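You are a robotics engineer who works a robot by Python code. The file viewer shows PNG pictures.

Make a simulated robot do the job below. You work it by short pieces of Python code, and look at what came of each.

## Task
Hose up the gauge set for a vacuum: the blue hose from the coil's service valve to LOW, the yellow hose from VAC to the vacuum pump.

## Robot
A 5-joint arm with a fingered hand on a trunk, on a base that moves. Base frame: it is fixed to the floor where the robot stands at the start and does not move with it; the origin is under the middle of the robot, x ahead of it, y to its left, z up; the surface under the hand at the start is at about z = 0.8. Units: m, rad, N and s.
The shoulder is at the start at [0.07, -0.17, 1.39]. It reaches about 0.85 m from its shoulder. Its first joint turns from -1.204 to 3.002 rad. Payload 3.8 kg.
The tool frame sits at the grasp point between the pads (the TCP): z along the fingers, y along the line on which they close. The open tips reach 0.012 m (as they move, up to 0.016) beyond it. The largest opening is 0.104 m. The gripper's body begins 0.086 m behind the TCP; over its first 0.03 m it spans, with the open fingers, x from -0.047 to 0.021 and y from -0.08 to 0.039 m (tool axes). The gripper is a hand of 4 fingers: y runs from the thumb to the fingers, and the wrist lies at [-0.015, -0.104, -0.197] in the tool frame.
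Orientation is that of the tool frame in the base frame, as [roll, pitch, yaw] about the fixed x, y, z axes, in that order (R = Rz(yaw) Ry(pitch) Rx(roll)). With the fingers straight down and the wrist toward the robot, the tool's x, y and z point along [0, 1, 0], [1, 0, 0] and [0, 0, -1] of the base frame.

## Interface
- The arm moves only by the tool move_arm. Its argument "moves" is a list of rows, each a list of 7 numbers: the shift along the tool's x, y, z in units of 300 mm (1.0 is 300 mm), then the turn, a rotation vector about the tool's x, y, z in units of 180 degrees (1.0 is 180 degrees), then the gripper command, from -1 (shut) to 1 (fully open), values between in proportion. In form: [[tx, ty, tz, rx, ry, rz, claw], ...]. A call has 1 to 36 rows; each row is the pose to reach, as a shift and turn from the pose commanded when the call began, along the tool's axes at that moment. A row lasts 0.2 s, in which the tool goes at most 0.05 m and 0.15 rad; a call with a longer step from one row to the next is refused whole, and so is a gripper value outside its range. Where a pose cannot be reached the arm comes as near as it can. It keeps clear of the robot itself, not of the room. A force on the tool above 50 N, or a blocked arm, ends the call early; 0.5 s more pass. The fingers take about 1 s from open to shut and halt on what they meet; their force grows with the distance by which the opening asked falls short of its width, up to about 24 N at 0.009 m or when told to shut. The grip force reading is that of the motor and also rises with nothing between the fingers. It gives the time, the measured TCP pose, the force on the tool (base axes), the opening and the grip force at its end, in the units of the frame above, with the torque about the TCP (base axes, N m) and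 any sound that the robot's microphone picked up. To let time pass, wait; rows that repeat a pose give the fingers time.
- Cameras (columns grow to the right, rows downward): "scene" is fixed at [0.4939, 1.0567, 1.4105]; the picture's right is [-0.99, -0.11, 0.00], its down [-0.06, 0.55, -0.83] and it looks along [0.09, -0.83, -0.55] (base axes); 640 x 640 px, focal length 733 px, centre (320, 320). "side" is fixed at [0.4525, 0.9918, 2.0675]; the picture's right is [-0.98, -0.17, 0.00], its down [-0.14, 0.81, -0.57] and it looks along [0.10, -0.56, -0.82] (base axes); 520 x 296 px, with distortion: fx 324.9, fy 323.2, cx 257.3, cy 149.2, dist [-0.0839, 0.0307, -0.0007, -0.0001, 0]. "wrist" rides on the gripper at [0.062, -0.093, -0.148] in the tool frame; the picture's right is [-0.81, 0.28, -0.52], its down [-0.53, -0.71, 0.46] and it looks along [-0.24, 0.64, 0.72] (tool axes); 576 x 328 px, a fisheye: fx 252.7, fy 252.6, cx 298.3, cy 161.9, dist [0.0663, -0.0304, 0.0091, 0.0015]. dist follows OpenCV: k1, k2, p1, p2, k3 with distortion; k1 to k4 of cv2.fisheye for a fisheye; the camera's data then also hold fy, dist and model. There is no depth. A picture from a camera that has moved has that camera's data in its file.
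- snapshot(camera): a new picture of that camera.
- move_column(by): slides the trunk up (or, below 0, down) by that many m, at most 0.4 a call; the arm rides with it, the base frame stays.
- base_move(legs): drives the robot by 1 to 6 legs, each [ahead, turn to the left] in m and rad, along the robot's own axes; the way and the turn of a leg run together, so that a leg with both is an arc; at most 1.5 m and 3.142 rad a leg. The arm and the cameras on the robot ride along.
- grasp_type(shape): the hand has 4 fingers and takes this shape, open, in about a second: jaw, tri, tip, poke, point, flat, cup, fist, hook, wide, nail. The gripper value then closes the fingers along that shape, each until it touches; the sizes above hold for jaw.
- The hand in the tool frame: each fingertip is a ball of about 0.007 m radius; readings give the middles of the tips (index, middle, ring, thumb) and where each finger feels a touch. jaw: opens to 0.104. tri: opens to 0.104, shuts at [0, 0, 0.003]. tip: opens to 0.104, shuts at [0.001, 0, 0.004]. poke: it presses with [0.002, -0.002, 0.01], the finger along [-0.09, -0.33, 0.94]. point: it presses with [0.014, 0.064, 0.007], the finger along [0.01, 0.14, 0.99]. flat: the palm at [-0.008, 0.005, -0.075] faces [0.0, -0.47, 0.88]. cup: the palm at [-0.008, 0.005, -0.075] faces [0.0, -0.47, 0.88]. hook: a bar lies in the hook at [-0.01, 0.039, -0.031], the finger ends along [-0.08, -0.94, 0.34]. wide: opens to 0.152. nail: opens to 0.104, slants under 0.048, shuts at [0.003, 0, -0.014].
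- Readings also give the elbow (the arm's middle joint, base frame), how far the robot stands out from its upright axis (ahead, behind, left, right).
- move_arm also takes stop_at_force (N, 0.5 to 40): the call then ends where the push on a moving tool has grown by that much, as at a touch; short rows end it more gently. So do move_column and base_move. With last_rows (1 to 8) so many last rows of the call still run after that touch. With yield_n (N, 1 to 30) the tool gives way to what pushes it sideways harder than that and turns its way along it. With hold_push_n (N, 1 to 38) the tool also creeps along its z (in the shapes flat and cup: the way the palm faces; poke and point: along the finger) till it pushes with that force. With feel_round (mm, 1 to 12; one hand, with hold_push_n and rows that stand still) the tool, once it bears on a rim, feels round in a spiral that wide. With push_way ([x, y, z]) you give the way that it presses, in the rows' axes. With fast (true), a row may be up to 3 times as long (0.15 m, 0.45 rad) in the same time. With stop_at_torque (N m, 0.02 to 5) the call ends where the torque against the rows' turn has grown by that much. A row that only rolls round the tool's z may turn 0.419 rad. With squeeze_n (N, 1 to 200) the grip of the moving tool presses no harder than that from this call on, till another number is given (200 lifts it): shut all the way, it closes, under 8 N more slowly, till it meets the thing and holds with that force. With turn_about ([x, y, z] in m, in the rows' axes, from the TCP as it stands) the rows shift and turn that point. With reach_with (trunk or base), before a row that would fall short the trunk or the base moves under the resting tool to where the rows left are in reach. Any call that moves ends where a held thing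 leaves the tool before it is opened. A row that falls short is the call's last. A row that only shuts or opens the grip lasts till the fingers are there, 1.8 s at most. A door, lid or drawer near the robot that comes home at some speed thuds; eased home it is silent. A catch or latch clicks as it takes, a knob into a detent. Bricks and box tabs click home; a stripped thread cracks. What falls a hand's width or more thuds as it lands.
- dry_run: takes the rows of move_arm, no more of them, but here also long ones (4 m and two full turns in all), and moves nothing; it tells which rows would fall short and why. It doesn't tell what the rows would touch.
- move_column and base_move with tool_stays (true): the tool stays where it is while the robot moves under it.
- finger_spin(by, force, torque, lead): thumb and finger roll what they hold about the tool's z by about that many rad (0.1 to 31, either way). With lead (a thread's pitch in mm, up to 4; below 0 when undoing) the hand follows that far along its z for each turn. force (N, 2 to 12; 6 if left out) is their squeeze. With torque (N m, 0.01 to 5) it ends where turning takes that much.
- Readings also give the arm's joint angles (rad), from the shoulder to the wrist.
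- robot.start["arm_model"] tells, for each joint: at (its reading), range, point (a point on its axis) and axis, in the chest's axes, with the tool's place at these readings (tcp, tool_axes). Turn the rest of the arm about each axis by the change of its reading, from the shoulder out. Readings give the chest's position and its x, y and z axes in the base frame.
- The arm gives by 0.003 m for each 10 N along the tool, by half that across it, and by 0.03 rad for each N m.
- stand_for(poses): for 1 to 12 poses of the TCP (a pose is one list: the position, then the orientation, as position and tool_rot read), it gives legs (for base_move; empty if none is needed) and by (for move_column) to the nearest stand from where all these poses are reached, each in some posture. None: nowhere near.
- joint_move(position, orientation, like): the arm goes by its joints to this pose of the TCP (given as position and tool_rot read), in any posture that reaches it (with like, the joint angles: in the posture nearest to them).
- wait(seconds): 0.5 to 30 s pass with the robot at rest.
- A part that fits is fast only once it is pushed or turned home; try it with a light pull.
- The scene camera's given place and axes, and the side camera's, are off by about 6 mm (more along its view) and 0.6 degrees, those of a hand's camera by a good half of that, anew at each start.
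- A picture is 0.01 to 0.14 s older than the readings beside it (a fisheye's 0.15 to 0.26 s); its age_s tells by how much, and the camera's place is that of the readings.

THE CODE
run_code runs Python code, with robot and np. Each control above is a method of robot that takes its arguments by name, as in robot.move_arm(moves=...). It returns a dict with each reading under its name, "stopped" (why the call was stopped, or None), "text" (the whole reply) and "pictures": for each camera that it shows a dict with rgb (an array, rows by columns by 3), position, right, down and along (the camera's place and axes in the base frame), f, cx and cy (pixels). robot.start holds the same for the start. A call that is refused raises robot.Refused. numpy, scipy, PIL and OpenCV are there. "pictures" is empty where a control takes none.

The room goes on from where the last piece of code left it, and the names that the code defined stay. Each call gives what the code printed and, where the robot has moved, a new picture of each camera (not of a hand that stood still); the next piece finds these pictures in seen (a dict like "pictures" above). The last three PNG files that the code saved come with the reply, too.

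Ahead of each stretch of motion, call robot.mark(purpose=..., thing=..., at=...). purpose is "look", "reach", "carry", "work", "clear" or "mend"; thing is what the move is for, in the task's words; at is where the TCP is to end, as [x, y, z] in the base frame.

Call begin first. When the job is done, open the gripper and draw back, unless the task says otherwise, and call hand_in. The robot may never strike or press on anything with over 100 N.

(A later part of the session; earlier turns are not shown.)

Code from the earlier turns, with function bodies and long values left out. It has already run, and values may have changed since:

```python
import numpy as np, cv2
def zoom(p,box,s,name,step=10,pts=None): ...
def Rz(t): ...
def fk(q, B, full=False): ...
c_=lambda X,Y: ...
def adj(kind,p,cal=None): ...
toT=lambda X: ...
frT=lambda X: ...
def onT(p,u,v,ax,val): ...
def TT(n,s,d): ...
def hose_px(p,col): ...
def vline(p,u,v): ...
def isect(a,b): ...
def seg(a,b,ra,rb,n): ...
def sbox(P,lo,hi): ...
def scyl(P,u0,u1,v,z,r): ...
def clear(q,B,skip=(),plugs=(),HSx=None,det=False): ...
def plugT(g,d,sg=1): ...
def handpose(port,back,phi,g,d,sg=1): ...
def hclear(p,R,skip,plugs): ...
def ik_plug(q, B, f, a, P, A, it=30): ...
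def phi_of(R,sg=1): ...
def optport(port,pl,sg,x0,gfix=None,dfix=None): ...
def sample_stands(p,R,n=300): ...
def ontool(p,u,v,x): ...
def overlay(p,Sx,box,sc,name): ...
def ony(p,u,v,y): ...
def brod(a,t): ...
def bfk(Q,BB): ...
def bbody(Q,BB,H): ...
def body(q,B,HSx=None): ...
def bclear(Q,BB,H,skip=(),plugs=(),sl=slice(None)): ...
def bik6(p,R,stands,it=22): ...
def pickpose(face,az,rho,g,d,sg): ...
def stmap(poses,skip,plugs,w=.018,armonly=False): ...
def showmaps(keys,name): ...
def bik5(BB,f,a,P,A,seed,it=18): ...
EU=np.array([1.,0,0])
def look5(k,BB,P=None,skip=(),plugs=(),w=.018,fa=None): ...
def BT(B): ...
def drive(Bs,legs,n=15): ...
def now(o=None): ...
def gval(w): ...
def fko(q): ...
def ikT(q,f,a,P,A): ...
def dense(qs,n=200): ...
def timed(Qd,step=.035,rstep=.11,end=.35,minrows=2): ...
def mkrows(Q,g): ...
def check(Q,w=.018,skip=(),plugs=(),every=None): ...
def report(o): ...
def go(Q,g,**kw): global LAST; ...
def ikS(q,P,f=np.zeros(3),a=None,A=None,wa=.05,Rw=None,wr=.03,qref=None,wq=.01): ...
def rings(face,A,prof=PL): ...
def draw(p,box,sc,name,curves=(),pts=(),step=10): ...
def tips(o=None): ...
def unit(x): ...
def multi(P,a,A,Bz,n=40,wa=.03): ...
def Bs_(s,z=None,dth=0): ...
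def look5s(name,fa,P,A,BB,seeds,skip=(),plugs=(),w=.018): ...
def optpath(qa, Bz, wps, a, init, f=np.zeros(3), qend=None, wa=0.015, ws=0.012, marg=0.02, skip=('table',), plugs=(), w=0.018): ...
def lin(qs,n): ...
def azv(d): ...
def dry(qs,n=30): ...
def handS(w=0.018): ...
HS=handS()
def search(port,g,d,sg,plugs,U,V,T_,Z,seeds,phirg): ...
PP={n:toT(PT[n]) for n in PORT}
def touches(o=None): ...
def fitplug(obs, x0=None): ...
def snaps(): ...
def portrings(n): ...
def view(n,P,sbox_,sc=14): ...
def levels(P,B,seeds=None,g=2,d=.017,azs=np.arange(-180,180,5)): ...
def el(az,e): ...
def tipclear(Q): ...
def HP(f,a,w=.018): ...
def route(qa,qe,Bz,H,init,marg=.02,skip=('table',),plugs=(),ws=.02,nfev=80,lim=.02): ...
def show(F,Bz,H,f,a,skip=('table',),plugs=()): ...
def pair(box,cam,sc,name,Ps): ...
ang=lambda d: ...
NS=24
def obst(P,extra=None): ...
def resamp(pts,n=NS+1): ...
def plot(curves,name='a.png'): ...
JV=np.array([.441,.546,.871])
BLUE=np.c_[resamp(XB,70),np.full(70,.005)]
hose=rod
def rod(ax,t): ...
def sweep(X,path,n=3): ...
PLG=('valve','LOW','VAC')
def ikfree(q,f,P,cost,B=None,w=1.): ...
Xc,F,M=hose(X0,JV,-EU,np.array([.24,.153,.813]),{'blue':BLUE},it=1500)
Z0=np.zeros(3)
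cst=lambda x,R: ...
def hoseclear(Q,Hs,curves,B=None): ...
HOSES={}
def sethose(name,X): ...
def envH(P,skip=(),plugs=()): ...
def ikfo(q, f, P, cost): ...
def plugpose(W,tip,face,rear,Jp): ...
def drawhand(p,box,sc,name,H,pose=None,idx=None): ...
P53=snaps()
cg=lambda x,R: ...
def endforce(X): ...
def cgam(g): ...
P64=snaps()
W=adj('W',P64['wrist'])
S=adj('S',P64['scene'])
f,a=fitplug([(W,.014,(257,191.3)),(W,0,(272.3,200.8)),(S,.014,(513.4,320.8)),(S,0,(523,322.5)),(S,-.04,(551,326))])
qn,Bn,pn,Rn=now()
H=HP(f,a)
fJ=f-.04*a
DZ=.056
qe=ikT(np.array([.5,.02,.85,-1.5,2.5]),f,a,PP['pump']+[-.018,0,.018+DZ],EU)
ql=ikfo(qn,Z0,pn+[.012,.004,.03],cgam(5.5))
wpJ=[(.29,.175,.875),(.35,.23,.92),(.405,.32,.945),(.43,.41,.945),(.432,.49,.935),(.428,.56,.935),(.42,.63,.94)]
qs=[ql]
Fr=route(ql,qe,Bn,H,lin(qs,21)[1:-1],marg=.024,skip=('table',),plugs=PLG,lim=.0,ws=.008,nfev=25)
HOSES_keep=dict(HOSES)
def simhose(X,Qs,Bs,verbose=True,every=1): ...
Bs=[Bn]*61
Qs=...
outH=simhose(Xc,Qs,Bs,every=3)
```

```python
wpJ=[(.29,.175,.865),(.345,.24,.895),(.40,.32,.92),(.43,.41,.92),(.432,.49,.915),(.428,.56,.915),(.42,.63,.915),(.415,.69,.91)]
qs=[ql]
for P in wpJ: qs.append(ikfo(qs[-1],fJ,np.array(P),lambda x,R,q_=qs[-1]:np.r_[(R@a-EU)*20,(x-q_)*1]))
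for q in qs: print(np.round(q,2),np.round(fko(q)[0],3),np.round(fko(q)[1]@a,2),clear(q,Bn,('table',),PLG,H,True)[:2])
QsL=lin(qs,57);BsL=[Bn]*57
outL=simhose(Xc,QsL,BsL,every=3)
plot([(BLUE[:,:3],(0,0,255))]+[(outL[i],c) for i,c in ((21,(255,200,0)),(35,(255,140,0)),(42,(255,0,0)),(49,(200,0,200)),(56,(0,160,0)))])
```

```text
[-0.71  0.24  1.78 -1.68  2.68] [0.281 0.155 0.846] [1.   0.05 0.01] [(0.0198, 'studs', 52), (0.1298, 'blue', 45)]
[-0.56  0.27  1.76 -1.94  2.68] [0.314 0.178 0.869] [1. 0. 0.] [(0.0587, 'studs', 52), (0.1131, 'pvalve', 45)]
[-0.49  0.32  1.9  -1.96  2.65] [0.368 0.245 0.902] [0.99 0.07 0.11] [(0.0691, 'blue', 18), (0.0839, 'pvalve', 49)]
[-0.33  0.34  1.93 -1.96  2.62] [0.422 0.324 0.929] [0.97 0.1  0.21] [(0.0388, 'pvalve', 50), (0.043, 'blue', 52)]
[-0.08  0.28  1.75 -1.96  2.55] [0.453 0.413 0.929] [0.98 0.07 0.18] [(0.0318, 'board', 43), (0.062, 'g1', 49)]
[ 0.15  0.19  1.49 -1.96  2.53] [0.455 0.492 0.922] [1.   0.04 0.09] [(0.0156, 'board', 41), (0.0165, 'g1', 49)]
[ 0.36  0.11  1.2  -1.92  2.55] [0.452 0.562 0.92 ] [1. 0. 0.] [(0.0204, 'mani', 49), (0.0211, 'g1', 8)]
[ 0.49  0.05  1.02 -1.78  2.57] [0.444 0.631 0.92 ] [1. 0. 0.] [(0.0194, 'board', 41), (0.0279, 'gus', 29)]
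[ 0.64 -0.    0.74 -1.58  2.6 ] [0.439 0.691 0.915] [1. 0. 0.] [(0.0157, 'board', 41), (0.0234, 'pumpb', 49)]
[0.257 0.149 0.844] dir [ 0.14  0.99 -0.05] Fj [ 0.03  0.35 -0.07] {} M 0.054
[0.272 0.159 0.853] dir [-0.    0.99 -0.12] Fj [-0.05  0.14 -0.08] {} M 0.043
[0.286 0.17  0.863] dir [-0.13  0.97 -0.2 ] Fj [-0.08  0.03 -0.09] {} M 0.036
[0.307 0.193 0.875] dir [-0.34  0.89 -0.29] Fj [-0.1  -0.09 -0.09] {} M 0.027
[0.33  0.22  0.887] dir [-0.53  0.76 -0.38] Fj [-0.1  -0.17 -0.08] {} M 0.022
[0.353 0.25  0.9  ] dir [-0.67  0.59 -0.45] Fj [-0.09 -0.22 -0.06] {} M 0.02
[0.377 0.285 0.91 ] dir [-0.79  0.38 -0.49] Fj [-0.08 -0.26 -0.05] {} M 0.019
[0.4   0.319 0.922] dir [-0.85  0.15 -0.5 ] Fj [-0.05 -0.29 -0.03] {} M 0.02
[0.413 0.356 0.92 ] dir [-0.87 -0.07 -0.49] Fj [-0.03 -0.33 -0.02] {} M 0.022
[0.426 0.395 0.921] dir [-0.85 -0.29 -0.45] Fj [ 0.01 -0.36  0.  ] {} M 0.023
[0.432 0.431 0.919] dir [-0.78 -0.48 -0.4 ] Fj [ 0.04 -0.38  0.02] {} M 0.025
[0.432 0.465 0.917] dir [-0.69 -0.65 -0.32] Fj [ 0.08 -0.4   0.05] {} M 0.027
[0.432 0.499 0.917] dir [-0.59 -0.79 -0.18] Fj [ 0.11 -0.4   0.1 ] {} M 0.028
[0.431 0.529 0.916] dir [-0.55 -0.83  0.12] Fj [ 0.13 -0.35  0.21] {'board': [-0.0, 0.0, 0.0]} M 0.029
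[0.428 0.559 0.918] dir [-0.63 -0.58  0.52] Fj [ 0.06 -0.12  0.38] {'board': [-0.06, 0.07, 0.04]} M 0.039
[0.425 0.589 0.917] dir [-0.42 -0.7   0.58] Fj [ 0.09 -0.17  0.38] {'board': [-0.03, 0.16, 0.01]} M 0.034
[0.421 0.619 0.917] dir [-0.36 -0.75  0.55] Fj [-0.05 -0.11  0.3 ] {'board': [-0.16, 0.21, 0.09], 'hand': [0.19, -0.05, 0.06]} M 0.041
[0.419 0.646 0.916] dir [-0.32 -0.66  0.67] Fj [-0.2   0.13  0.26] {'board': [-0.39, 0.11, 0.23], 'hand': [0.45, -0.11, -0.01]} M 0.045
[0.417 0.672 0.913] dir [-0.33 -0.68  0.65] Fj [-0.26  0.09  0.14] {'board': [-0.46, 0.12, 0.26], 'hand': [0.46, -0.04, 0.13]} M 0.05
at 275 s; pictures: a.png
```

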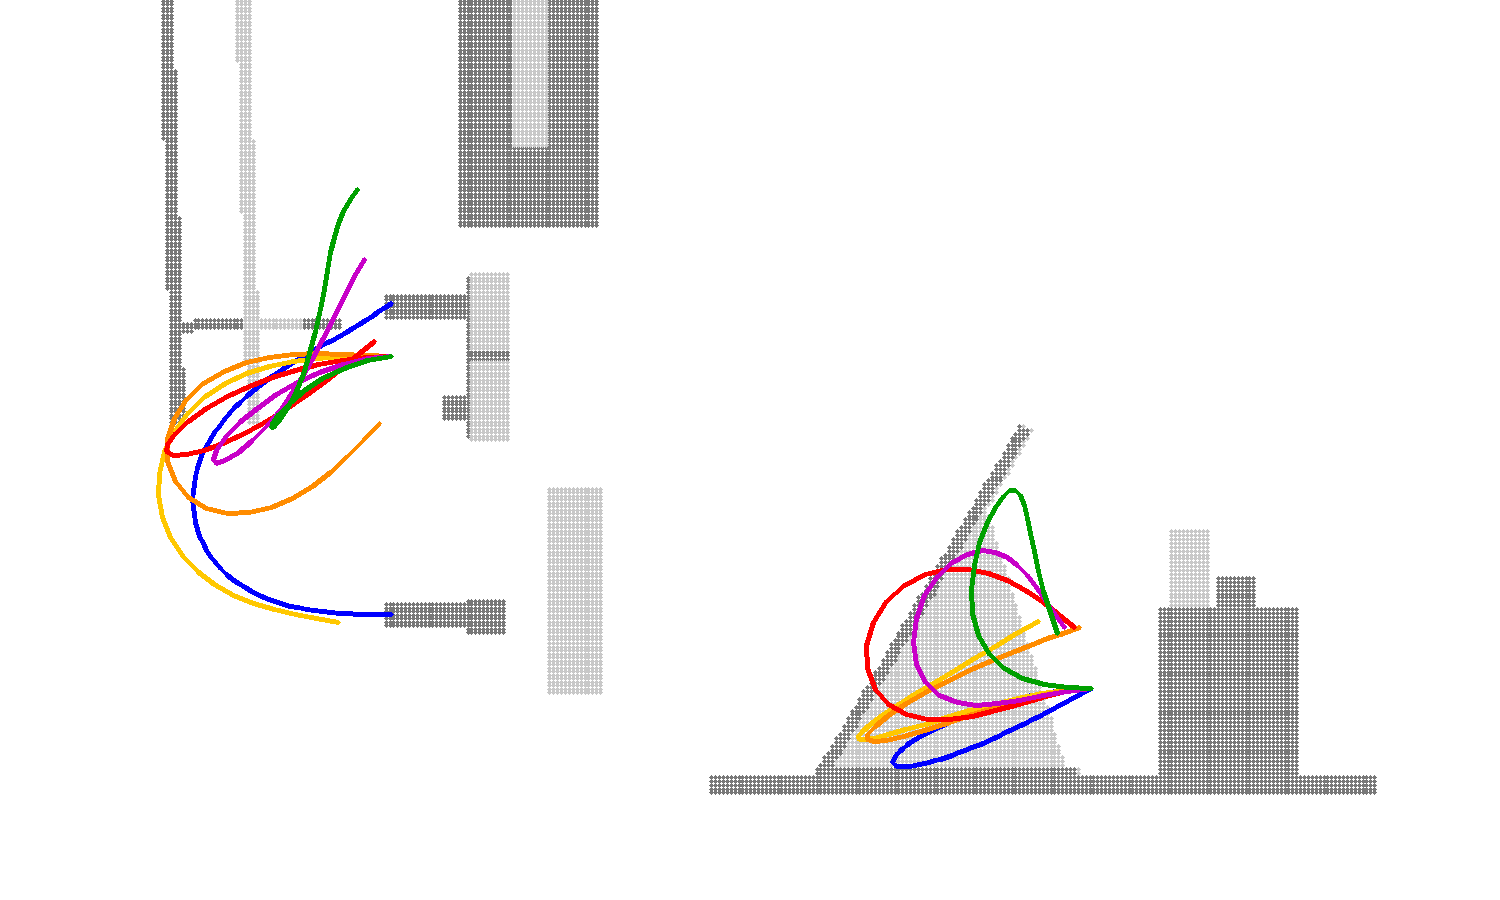

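```python
qn,Bn,pn,Rn=now()
qu=ikfo(qn,Z0,pn+[.002,.0005,.012],cgam(5.5))
Q=timed(dense(np.vstack([qn,qu,Fr[:12]])),step=.026,rstep=.09,end=.3)
check(Q,w=.014,skip=('table',),plugs=PLG)
robot.mark(purpose='carry',thing='yellow hose to the vacuum pump',at=frT(PP['pump']-[.017,0,-.004]).tolist())
go(Q,-1)
o=robot.wait(seconds=4);LAST=o;print(toT(eval([l for l in o['text'].split('\n') if l.startswith('mean')][0].split(':')[1])),[l for l in o['text'].split('\n') if l.startswith('touch')])
P65=snaps();zoom(P65['wrist'],(230,160,350,280),8,'a.png');zoom(P65['side'],(230,150,350,290),7,'b.png')
```

```text
rows 19 min clear (0.0115, 'studs', 30) at 0 end (0.0237, 'board', 40)
stopped: None | TCP_T [0.4505 0.4885 0.964 ] F_T [-0.9166 -1.077  -0.1   ] M_T [0.0092 0.0108 0.02  ] w 0.0114 gf 17.0
fingertips: [[0.0087, 0.0135, 0.0042], [-0.0098, 0.0124, 0.003], [-0.0251, -0.004, -0.0657], [-0.0002, -0.0134, 0.0035]]
touch: [[0.0087, 0.0082, 0.0037], [-0.0065, 0.0087, 0.0024], -, [0.0, -0.0079, 0.0037]]
joint angles: [0.024, 0.223, 0.0, 1.789, 0.0, -1.948, 2.25]
joints allow a turn about the tool's z of: [0.0, 0.0]
err mm [ 3.1376 -1.6751 -2.4295] rot deg [-0.1165  0.0746 -0.1503]
[-0.1966 -0.7983  0.16  ] ['touch: [[0.0073, 0.0084, 0.0038], [-0.0061, 0.009, 0.0025], -, [0.0014, -0.0086, 0.0034]]']
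at 283 s; pictures: scene, wrist, side, a.png, b.png
```

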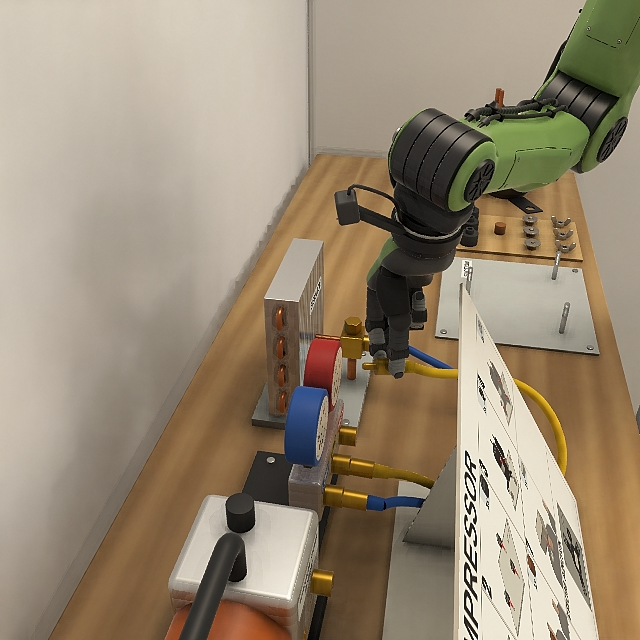

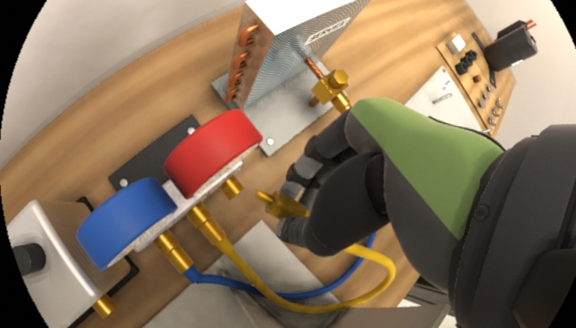

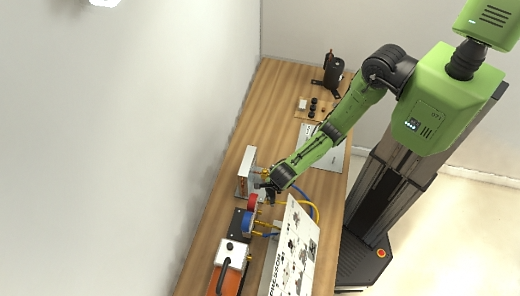

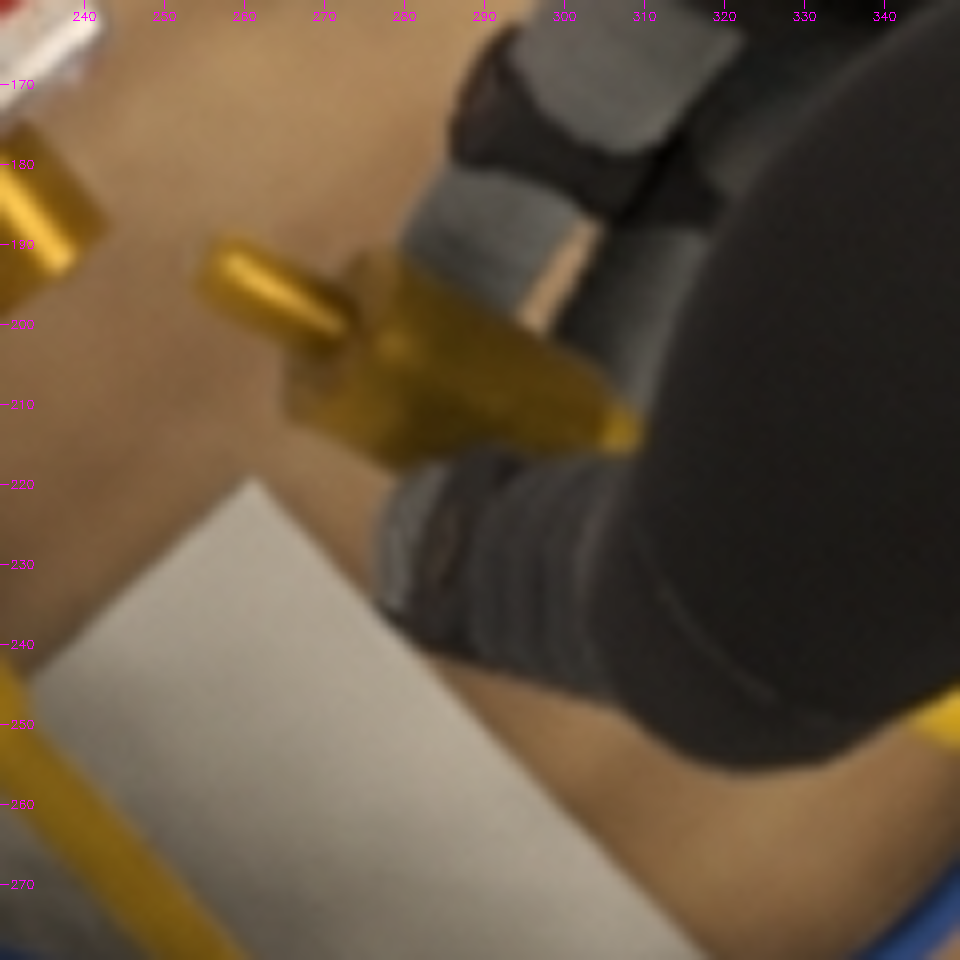

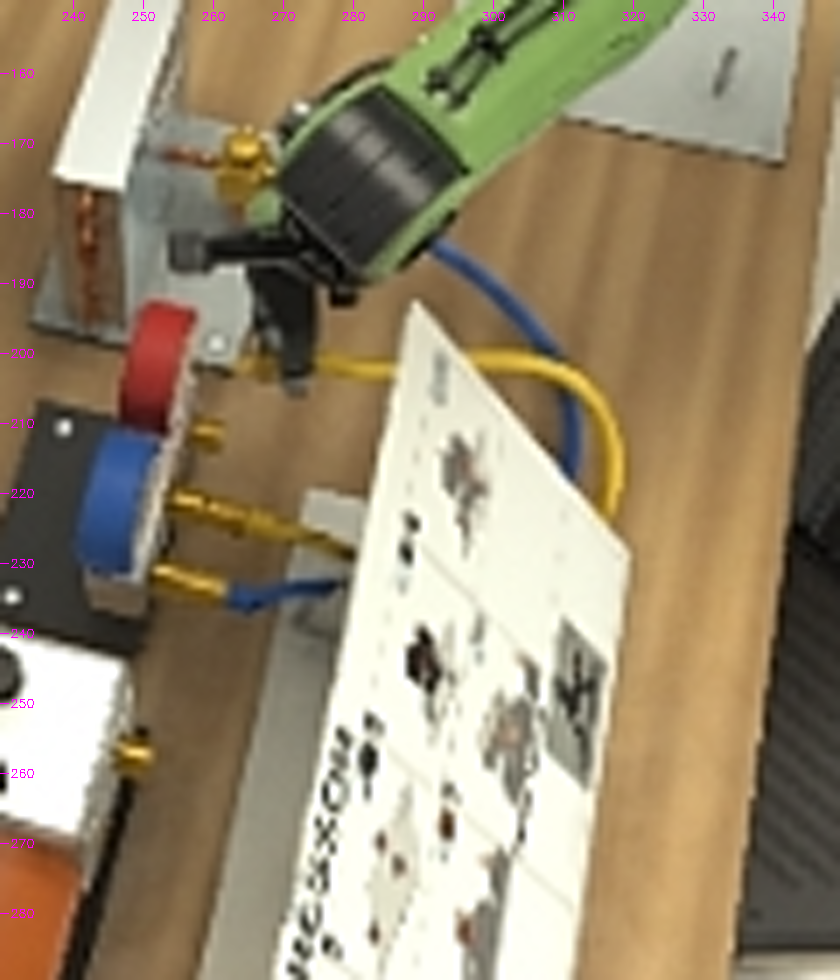

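```python
def meanF(t=4):
    global LAST
    LAST=robot.wait(seconds=t);F_=toT(eval([l for l in LAST['text'].split('\n') if l.startswith('mean')][0].split(':')[1]));print('mean F_T',np.round(F_,2),[l for l in LAST['text'].split('\n') if l.startswith(('touch','heard'))]);return F_
def boardshift(P,Pref=P53):
    out=[]
    for box in ((465,540,560,640),(500,420,560,520),(385,520,440,600)):
        x0,y0,x1,y1=box;T_=cv2.cvtColor(Pref['scene']['rgb'][y0:y1-20,x0:x1],cv2.COLOR_RGB2GRAY)
        I=cv2.cvtColor(P['scene']['rgb'],cv2.COLOR_RGB2GRAY)[y0-40:min(640,y1+40),x0-40:x1+40]
        m=cv2.matchTemplate(I,T_,cv2.TM_CCOEFF_NORMED);_,mx,_,l=cv2.minMaxLoc(m);out.append((l[0]-40,l[1]-40,round(mx,2)))
    print('board px shift',out)
boardshift(P65)
W=adj('W',P65['wrist']);S=adj('S',P65['scene']);Dd=adj('D',P65['side'])
draw(W,(60,130,460,328),3,'a.png',curves=[frT(outH[33])],step=20)
draw(S,(330,330,600,560),4,'b.png',curves=[frT(outH[33])],step=20)
```

```text
board px shift [(0, 0, 1.0), (0, 0, 0.99), (0, 0, 0.92)]
at 283 s; pictures: a.png, b.png
```

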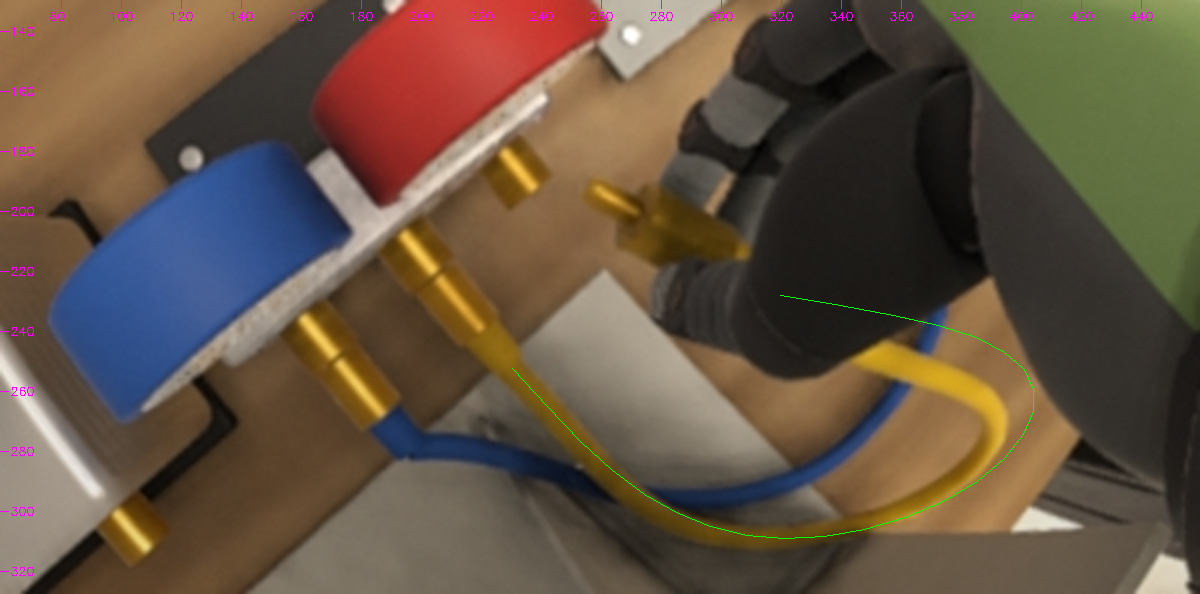

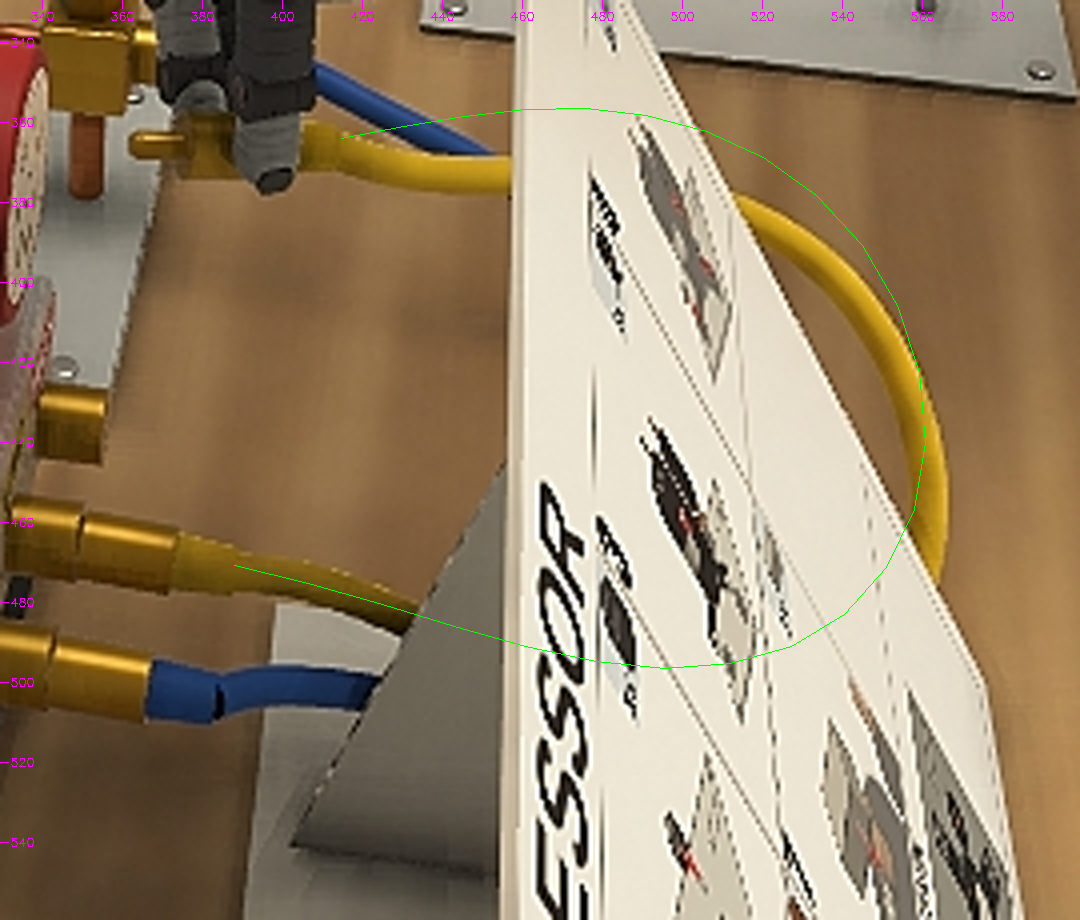

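```python
qn,Bn,pn,Rn=now()
def pathJ(q,wp,wa=10):
    qs=[q]
    for P in wp: qs.append(ikfo(qs[-1],fJ,np.array(P),lambda x,R,q_=qs[-1]:np.r_[(R@a-EU)*wa,(x-q_)*3]))
    return np.array(qs)
qs=pathJ(qn,[(.45,.475,1.015),(.51,.48,1.06),(.55,.53,1.08),(.545,.60,1.07),(.50,.66,1.035),(.455,.685,.985),(.43,.69,.945)])
for q in qs: print(np.round(q,2),np.round(fko(q)[0],3),'a',np.round(fko(q)[1]@a,2),'z',np.round(fko(q)[1][:,2],2),clear(q,Bn,('table',),PLG,H,True)[:2])
QsH=dense(qs,43)
outA=simhose(outH[33],QsH,[Bn]*43,every=2)
plot([(BLUE[:,:3],(0,0,255))]+[(outA[i],c) for i,c in ((6,(255,200,0)),(14,(255,140,0)),(22,(255,0,0)),(32,(200,0,200)),(42,(0,160,0)))])
```

```text
[ 0.02  0.22  1.79 -1.95  2.25] [0.45  0.488 0.964] a [0.93 0.34 0.15] z [-0.1   0.37 -0.92] [(0.0235, 'board', 40), (0.0241, 'g1', 49)]
[-0.08  0.3   2.08 -1.96  2.59] [0.47  0.477 1.029] a [0.93 0.06 0.38] z [ 0.19  0.52 -0.83] [(0.041, 'g1', 50), (0.0458, 'board', 31)]
[-0.01  0.42  2.11 -1.96  2.62] [0.528 0.481 1.077] a [0.86 0.02 0.51] z [ 0.33  0.54 -0.78] [(0.0684, 'g1', 52), (0.0873, 'coil', 10)]
[ 0.2   0.39  1.93 -1.96  2.55] [0.568 0.53  1.096] a [0.86 0.01 0.5 ] z [ 0.32  0.55 -0.77] [(0.0888, 'g1', 52), (0.0978, 'g2', 52)]
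[ 0.41  0.27  1.64 -1.96  2.49] [0.566 0.6   1.083] a [0.93 0.02 0.36] z [ 0.19  0.55 -0.81] [(0.0768, 'g2', 52), (0.0952, 'g1', 10)]
[ 0.62  0.13  1.22 -1.96  2.51] [0.523 0.661 1.043] a [0.99 0.02 0.13] z [ 0.    0.47 -0.88] [(0.0525, 'g2', 10), (0.077, 'handle', 18)]
[ 0.63  0.05  1.02 -1.82  2.56] [0.479 0.686 0.991] a [1.   0.01 0.05] z [-0.06  0.46 -0.88] [(0.0369, 'g2', 5), (0.0427, 'board', 37)]
[ 0.61  0.01  0.92 -1.7   2.59] [0.454 0.691 0.951] a [1.   0.   0.03] z [-0.08  0.47 -0.88] [(0.017, 'pumpb', 49), (0.0232, 'board', 39)]
[0.427 0.478 0.957] dir [-0.78 -0.61 -0.13] Fj [ 0.02 -0.32  0.19] {'board': [-0.03, -0.0, 0.02]} M 0.03
[0.425 0.477 0.969] dir [-0.8  -0.59 -0.11] Fj [ 0.02 -0.29  0.22] {'board': [-0.01, 0.04, 0.01]} M 0.029
[0.428 0.477 0.984] dir [-0.82 -0.56 -0.12] Fj [-0.   -0.27  0.22] {'board': [-0.04, 0.03, 0.02]} M 0.029
[0.434 0.476 0.998] dir [-0.84 -0.52 -0.14] Fj [-0.02 -0.24  0.21] {'board': [-0.07, 0.01, 0.04]} M 0.028
[0.442 0.476 1.011] dir [-0.86 -0.5  -0.12] Fj [-0.01 -0.22  0.21] {'board': [-0.04, 0.04, 0.02]} M 0.025
[0.452 0.473 1.019] dir [-0.86 -0.49 -0.11] Fj [-0.   -0.21  0.2 ] {'board': [-0.03, 0.05, 0.01]} M 0.023
[0.474 0.471 1.033] dir [-0.89 -0.45 -0.1 ] Fj [-0.01 -0.19  0.18] {'board': [-0.03, 0.04, 0.02]} M 0.019
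[0.499 0.473 1.052] dir [-0.91 -0.39 -0.1 ] Fj [-0.02 -0.16  0.16] {'board': [-0.05, 0.03, 0.03]} M 0.018
[0.512 0.484 1.066] dir [-0.92 -0.39 -0.1 ] Fj [-0.02 -0.14  0.15] {'board': [-0.05, 0.05, 0.03]} M 0.021
[0.528 0.504 1.074] dir [-0.91 -0.41 -0.08] Fj [-0.03 -0.12  0.14] {'board': [-0.06, 0.06, 0.04]} M 0.024
[0.545 0.524 1.081] dir [-0.9  -0.43 -0.05] Fj [-0.04 -0.11  0.13] {'board': [-0.05, 0.1, 0.03]} M 0.029
[0.554 0.546 1.083] dir [-0.88 -0.47 -0.04] Fj [-0.03 -0.09  0.13] {'board': [-0.11, 0.09, 0.06]} M 0.031
[0.551 0.573 1.078] dir [-0.84 -0.54  0.  ] Fj [-0.04 -0.1   0.13] {'board': [-0.07, 0.15, 0.04]} M 0.035
[0.543 0.599 1.072] dir [-0.76 -0.64  0.04] Fj [-0.01 -0.09  0.14] {'board': [-0.12, 0.15, 0.07]} M 0.035
[0.536 0.623 1.065] dir [-0.67 -0.73  0.08] Fj [ 0.01 -0.1   0.14] {'board': [-0.13, 0.16, 0.08]} M 0.035
[0.524 0.645 1.057] dir [-0.59 -0.8   0.13] Fj [ 0.04 -0.07  0.15] {'board': [-0.2, 0.14, 0.11]} M 0.036
[0.506 0.658 1.043] dir [-0.49 -0.85  0.19] Fj [ 0.06 -0.06  0.16] {'board': [-0.22, 0.13, 0.13]} M 0.036
[0.485 0.662 1.024] dir [-0.39 -0.88  0.28] Fj [ 0.1  -0.03  0.18] {'board': [-0.24, 0.11, 0.14]} M 0.035
[0.469 0.673 1.006] dir [-0.32 -0.88  0.35] Fj [ 0.07 -0.04  0.18] {'board': [-0.24, 0.15, 0.14], 'hand': [0.01, -0.01, 0.02]} M 0.038
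[0.456 0.683 0.989] dir [-0.34 -0.87  0.35] Fj [-0.03 -0.02  0.09] {'board': [-0.32, 0.12, 0.19], 'hand': [0.16, 0.01, 0.15]} M 0.04
[0.442 0.688 0.97 ] dir [-0.38 -0.82  0.42] Fj [-0.19  0.04  0.1 ] {'board': [-0.42, 0.13, 0.25], 'hand': [0.36, -0.05, 0.14]} M 0.044
[0.429 0.689 0.947] dir [-0.34 -0.71  0.62] Fj [-0.22  0.22  0.08] {'board': [-0.54, -0.01, 0.32], 'hand': [0.45, -0.06, 0.11]} M 0.046
at 283 s; pictures: a.png
```

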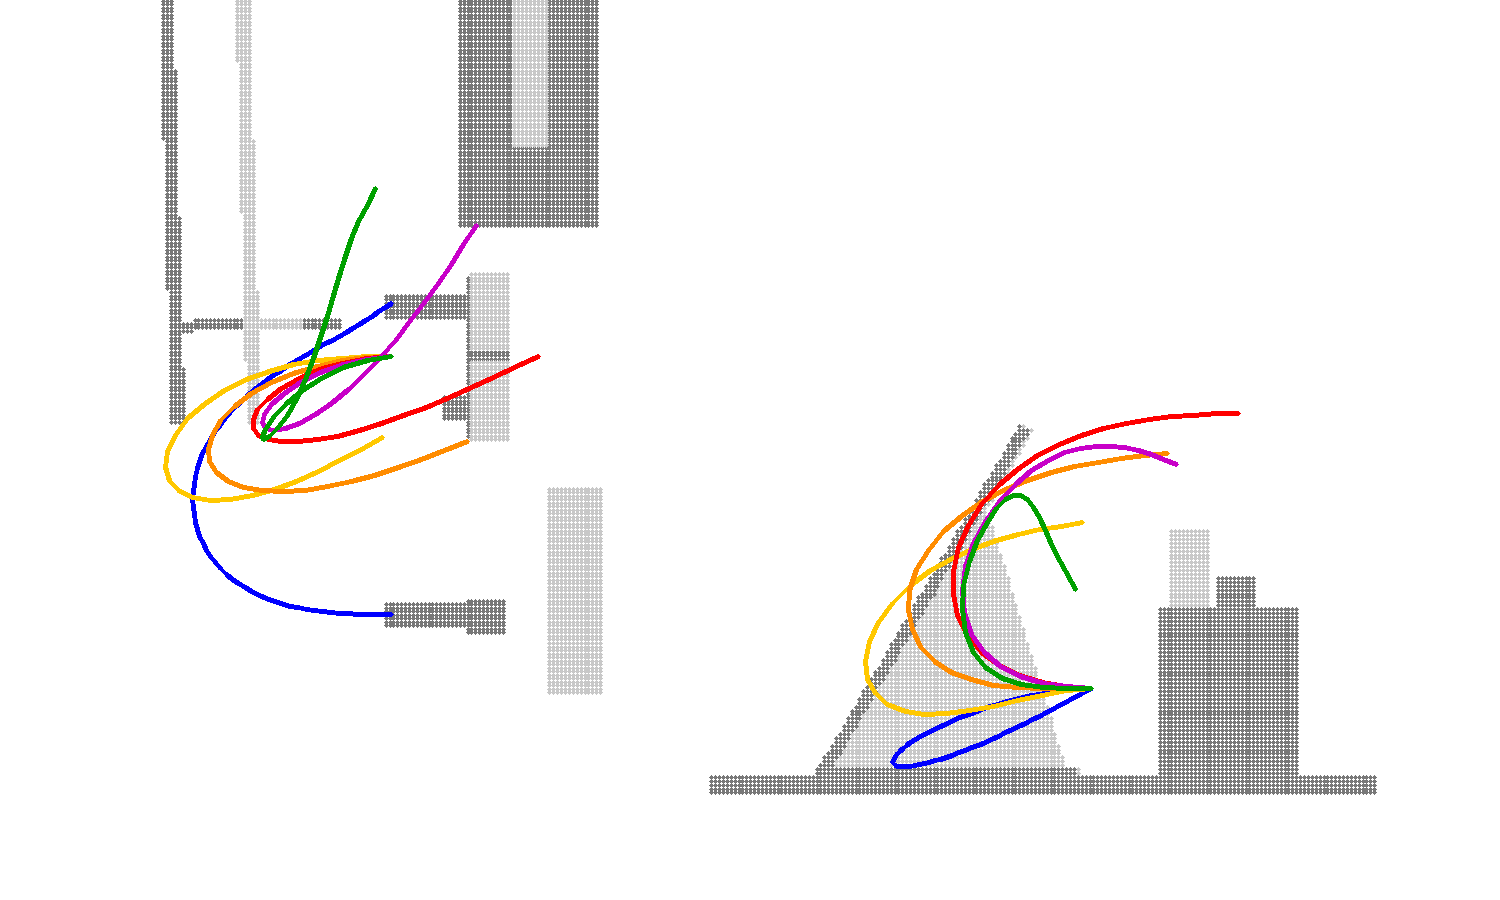

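```python
qs=pathJ(qn,[(.45,.475,1.015),(.51,.48,1.06),(.56,.525,1.08),(.565,.575,1.075)])
Q=timed(dense(qs),step=.02,rstep=.09,end=.5)
check(Q,w=.014,skip=('table',),plugs=PLG)
go(Q,-1,stop_at_force=4);meanF()
P66=snaps();boardshift(P66);zoom(P66['side'],(210,130,350,290),6,'b.png')
```

```text
rows 16 min clear (0.0259, 'board', 40) at 0 end (0.0947, 'g2', 9)
stopped: None | TCP_T [0.5834 0.5763 1.0903] F_T [-1.4551 -0.6187 -0.4   ] M_T [-0.0638  0.045  -0.01  ] w 0.0099 gf 16.8
fingertips: [[0.0091, 0.012, 0.0037], [-0.0098, 0.0124, 0.003], [-0.0251, -0.004, -0.0657], [-0.0013, -0.0147, 0.0033]]
touch: [[0.0075, 0.0074, 0.0049], [-0.0075, 0.0096, 0.0037], -, [-0.0005, -0.0094, 0.003]]
joint angles: [0.379, 0.33, 0.0, 1.682, 0.0, -1.955, 2.468]
joints allow a turn about the tool's z of: [0.0, 0.0]
err mm [-1.4248  0.4308  0.7752] rot deg [ 0.1539 -0.1527  0.0208]
mean F_T [-0.63 -0.58 -0.14] ['touch: [[0.0082, 0.0073, 0.0031], [-0.0071, 0.009, 0.0027], -, [-0.0004, -0.0087, 0.0028]]']
board px shift [(0, 0, 1.0), (0, 0, 1.0), (0, 0, 0.96)]
at 299 s; pictures: scene, wrist, side, b.png
```

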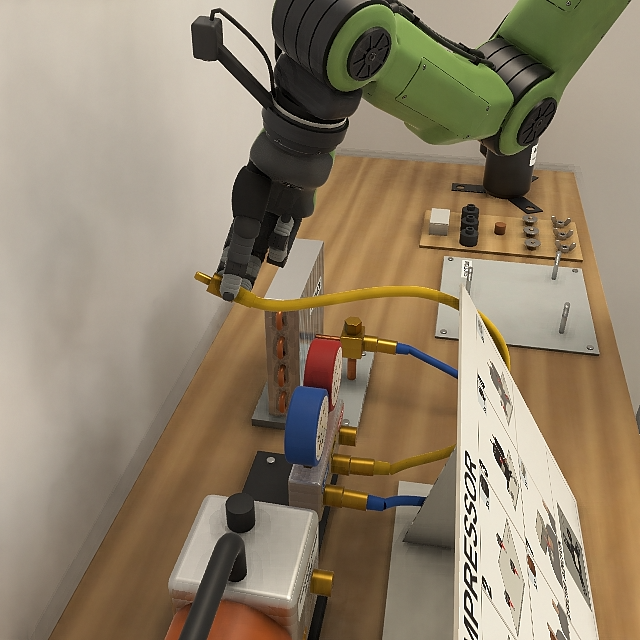

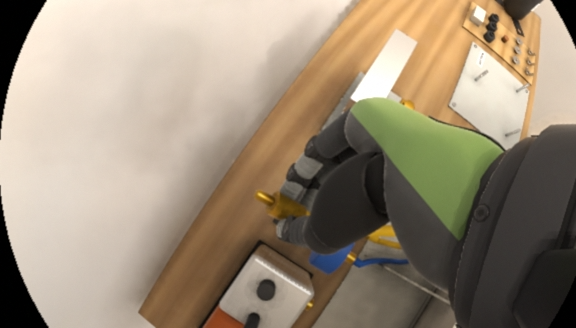

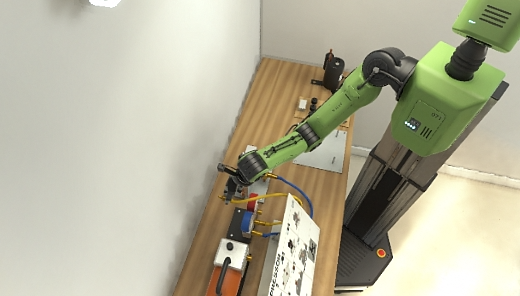

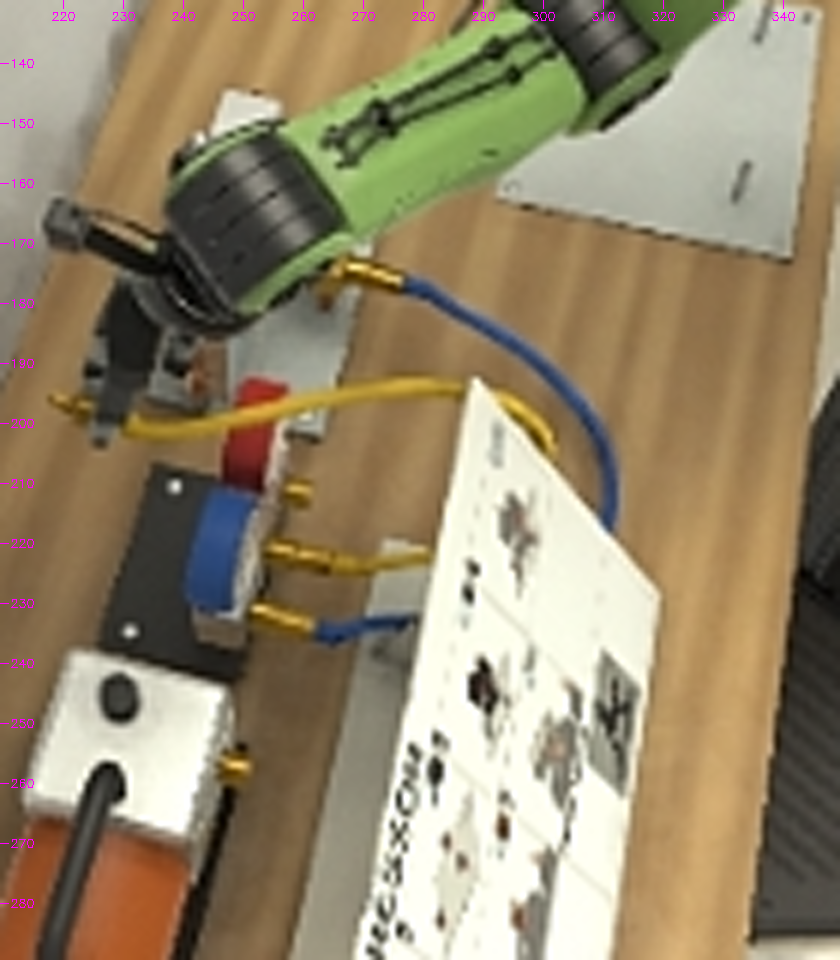

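```python
qn,Bn,pn,Rn=now()
qs=pathJ(qn,[(.578,.62,1.062),(.555,.675,1.04),(.49,.70,1.005),(.445,.695,.965),(.428,.691,.94)])
for q in qs: print(np.round(q,2),np.round(fko(q)[0],3),'a',np.round(fko(q)[1]@a,2),'z',np.round(fko(q)[1][:,2],2),clear(q,Bn,('table',),PLG,H,True)[:2])
QsH=dense(qs,31)
outB=simhose(outA[23],QsH,[Bn]*31,every=2)
S=adj('S',P66['scene']);draw(S,(170,230,560,520),3,'a.png',curves=[frT(outB[0])],step=20)
```

```text
[ 0.38  0.33  1.68 -1.96  2.47] [0.585 0.577 1.09 ] a [0.91 0.03 0.41] z [ 0.23  0.53 -0.81] [(0.0872, 'g2', 52), (0.0994, 'g1', 29)]
[ 0.67  0.27  1.17 -1.96  2.39] [0.6   0.622 1.072] a [0.98 0.05 0.2 ] z [ 0.06  0.42 -0.9 ] [(0.0798, 'wall', 45), (0.0852, 'g2', 52)]
[ 0.83  0.18  0.83 -1.81  2.45] [0.578 0.676 1.048] a [0.99 0.01 0.11] z [-0.01  0.44 -0.9 ] [(0.0704, 'handle', 52), (0.0736, 'g2', 10)]
[ 0.82  0.08  0.74 -1.77  2.52] [0.514 0.701 1.011] a [1.   0.01 0.03] z [-0.08  0.42 -0.9 ] [(0.0287, 'handle', 50), (0.0448, 'knob', 0)]
[ 0.75  0.03  0.73 -1.74  2.57] [0.469 0.696 0.97 ] a [ 1.    0.   -0.01] z [-0.11  0.4  -0.91] [(0.0267, 'pumpb', 0), (0.0364, 'g2', 5)]
[ 0.7   0.01  0.73 -1.68  2.59] [0.452 0.692 0.945] a [ 1.   -0.   -0.01] z [-0.11  0.42 -0.9 ] [(0.0129, 'pumpb', 49), (0.0274, 'board', 39)]
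[0.564 0.574 1.077] dir [-0.85 -0.53  0.01] Fj [-0.03 -0.09  0.13] {'board': [-0.1, 0.12, 0.06]} M 0.035
[0.575 0.586 1.074] dir [-0.84 -0.53  0.05] Fj [ 0.07 -0.04  0.14] {'board': [-0.29, -0.01, 0.17]} M 0.031
[0.581 0.598 1.071] dir [-0.86 -0.5   0.09] Fj [ 0.1  -0.01  0.14] {'board': [-0.33, -0.01, 0.19]} M 0.03
[0.581 0.609 1.067] dir [-0.86 -0.5   0.13] Fj [0.12 0.01 0.14] {'board': [-0.36, -0.01, 0.21]} M 0.03
[0.577 0.618 1.063] dir [-0.83 -0.53  0.15] Fj [0.13 0.02 0.14] {'board': [-0.38, -0.01, 0.22]} M 0.03
[0.573 0.636 1.058] dir [-0.81 -0.55  0.2 ] Fj [0.15 0.05 0.14] {'board': [-0.43, -0.01, 0.25]} M 0.029
[0.567 0.659 1.051] dir [-0.78 -0.58  0.25] Fj [0.19 0.09 0.14] {'board': [-0.49, -0.01, 0.29]} M 0.028
[0.553 0.673 1.04 ] dir [-0.7  -0.65  0.3 ] Fj [0.18 0.1  0.14] {'board': [-0.48, -0.01, 0.28]} M 0.03
[0.535 0.68  1.028] dir [-0.59 -0.72  0.36] Fj [0.16 0.1  0.14] {'board': [-0.44, -0.01, 0.26]} M 0.032
[0.516 0.686 1.018] dir [-0.49 -0.77  0.41] Fj [0.16 0.11 0.15] {'board': [-0.42, -0.01, 0.25]} M 0.034
[0.499 0.693 1.01 ] dir [-0.41 -0.8   0.44] Fj [0.15 0.12 0.15] {'board': [-0.42, -0.01, 0.25]} M 0.036
[0.485 0.699 1.004] dir [-0.36 -0.81  0.46] Fj [0.13 0.14 0.14] {'board': [-0.43, -0.01, 0.25], 'hand': [0.03, -0.0, 0.02]} M 0.037
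[0.469 0.699 0.991] dir [-0.36 -0.8   0.47] Fj [0.02 0.15 0.11] {'board': [-0.47, -0.01, 0.28], 'hand': [0.15, -0.01, 0.06]} M 0.039
[0.453 0.695 0.975] dir [-0.37 -0.77  0.52] Fj [-0.09  0.18  0.12] {'board': [-0.51, -0.01, 0.3], 'hand': [0.29, -0.05, 0.07]} M 0.042
[0.439 0.691 0.959] dir [-0.31 -0.66  0.68] Fj [-0.13  0.28  0.19] {'board': [-0.54, -0.01, 0.31], 'hand': [0.36, -0.12, -0.06]} M 0.044
[0.427 0.688 0.941] dir [-0.32 -0.67  0.67] Fj [-0.2   0.24  0.11] {'board': [-0.54, -0.01, 0.32], 'hand': [0.43, -0.07, 0.06]} M 0.046
at 299 s; pictures: a.png
```

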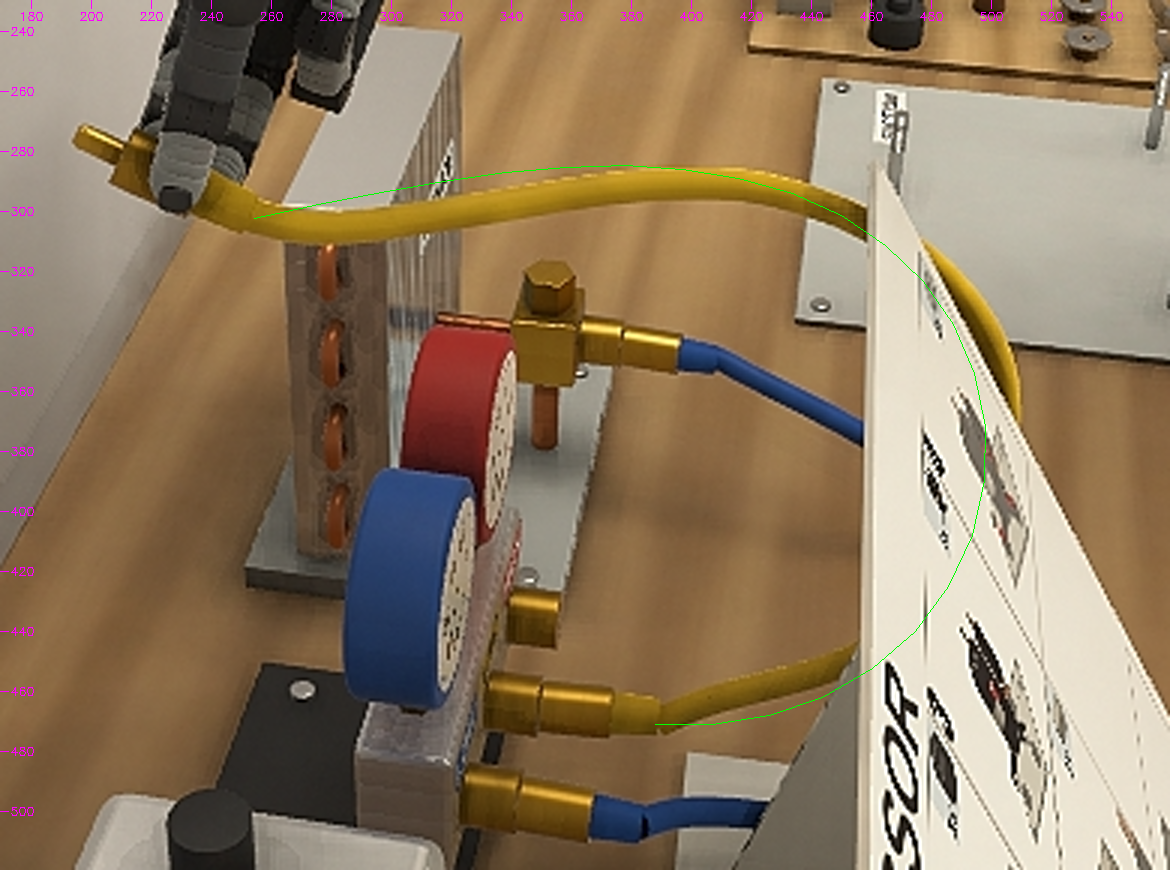

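```python
qs=pathJ(qn,[(.585,.615,1.062),(.57,.665,1.04),(.53,.695,1.02)])
Q=timed(dense(qs),step=.02,rstep=.09,end=.5)
check(Q,w=.014,skip=('table',),plugs=PLG,every=2)
go(Q,-1,stop_at_force=4);meanF()
P67=snaps();boardshift(P67);zoom(P67['side'],(210,130,350,290),6,'b.png')
```

```text
[0.595 0.584 1.088] [ 0.44  0.33  1.59 -1.96  2.44] (0.0982, 'g2', 9)
    [0.61  0.609 1.077] [ 0.63  0.3   1.26 -1.96  2.38] (0.0801, 'wall', 45)
    [0.604 0.638 1.062] [ 0.78  0.25  0.95 -1.9   2.39] (0.0639, 'wall', 45)
    [0.589 0.67  1.045] [ 0.85  0.2   0.76 -1.79  2.43] (0.0724, 'wall', 45)
    [0.563 0.69  1.031] [ 0.88  0.15  0.67 -1.74  2.47] (0.0492, 'handle', 18)
rows 10 min clear (0.0431, 'handle', 18) at 9 end (0.0431, 'handle', 18)
stopped: None | TCP_T [0.5533 0.694  1.0273] F_T [ 0.8135 -0.1352  0.3   ] M_T [-0.0331  0.0375  0.01  ] w 0.0099 gf 16.8
fingertips: [[0.0091, 0.012, 0.0037], [-0.0092, 0.0126, 0.0027], [-0.0251, -0.004, -0.0657], [-0.0005, -0.0141, 0.003]]
touch: [[0.0086, 0.0074, 0.0044], [-0.0066, 0.0082, 0.0022], -, [0.0004, -0.0091, 0.0035]]
joint angles: [0.887, 0.134, 0.0, 0.653, 0.0, -1.733, 2.475]
joints allow a turn about the tool's z of: [0.0, 0.0]
err mm [-0.3247 -1.9315  0.6005] rot deg [-0.1645  0.0576  0.2369]
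mean F_T [0.25 0.3  0.22] ['touch: [[0.0081, 0.008, 0.0037], [-0.0066, 0.0079, 0.003], -, [0.0002, -0.0086, 0.0029]]']
board px shift [(26, 2, 0.33), (38, 4, 0.63), (36, 2, 0.89)]
at 310 s; pictures: scene, wrist, side, b.png
```

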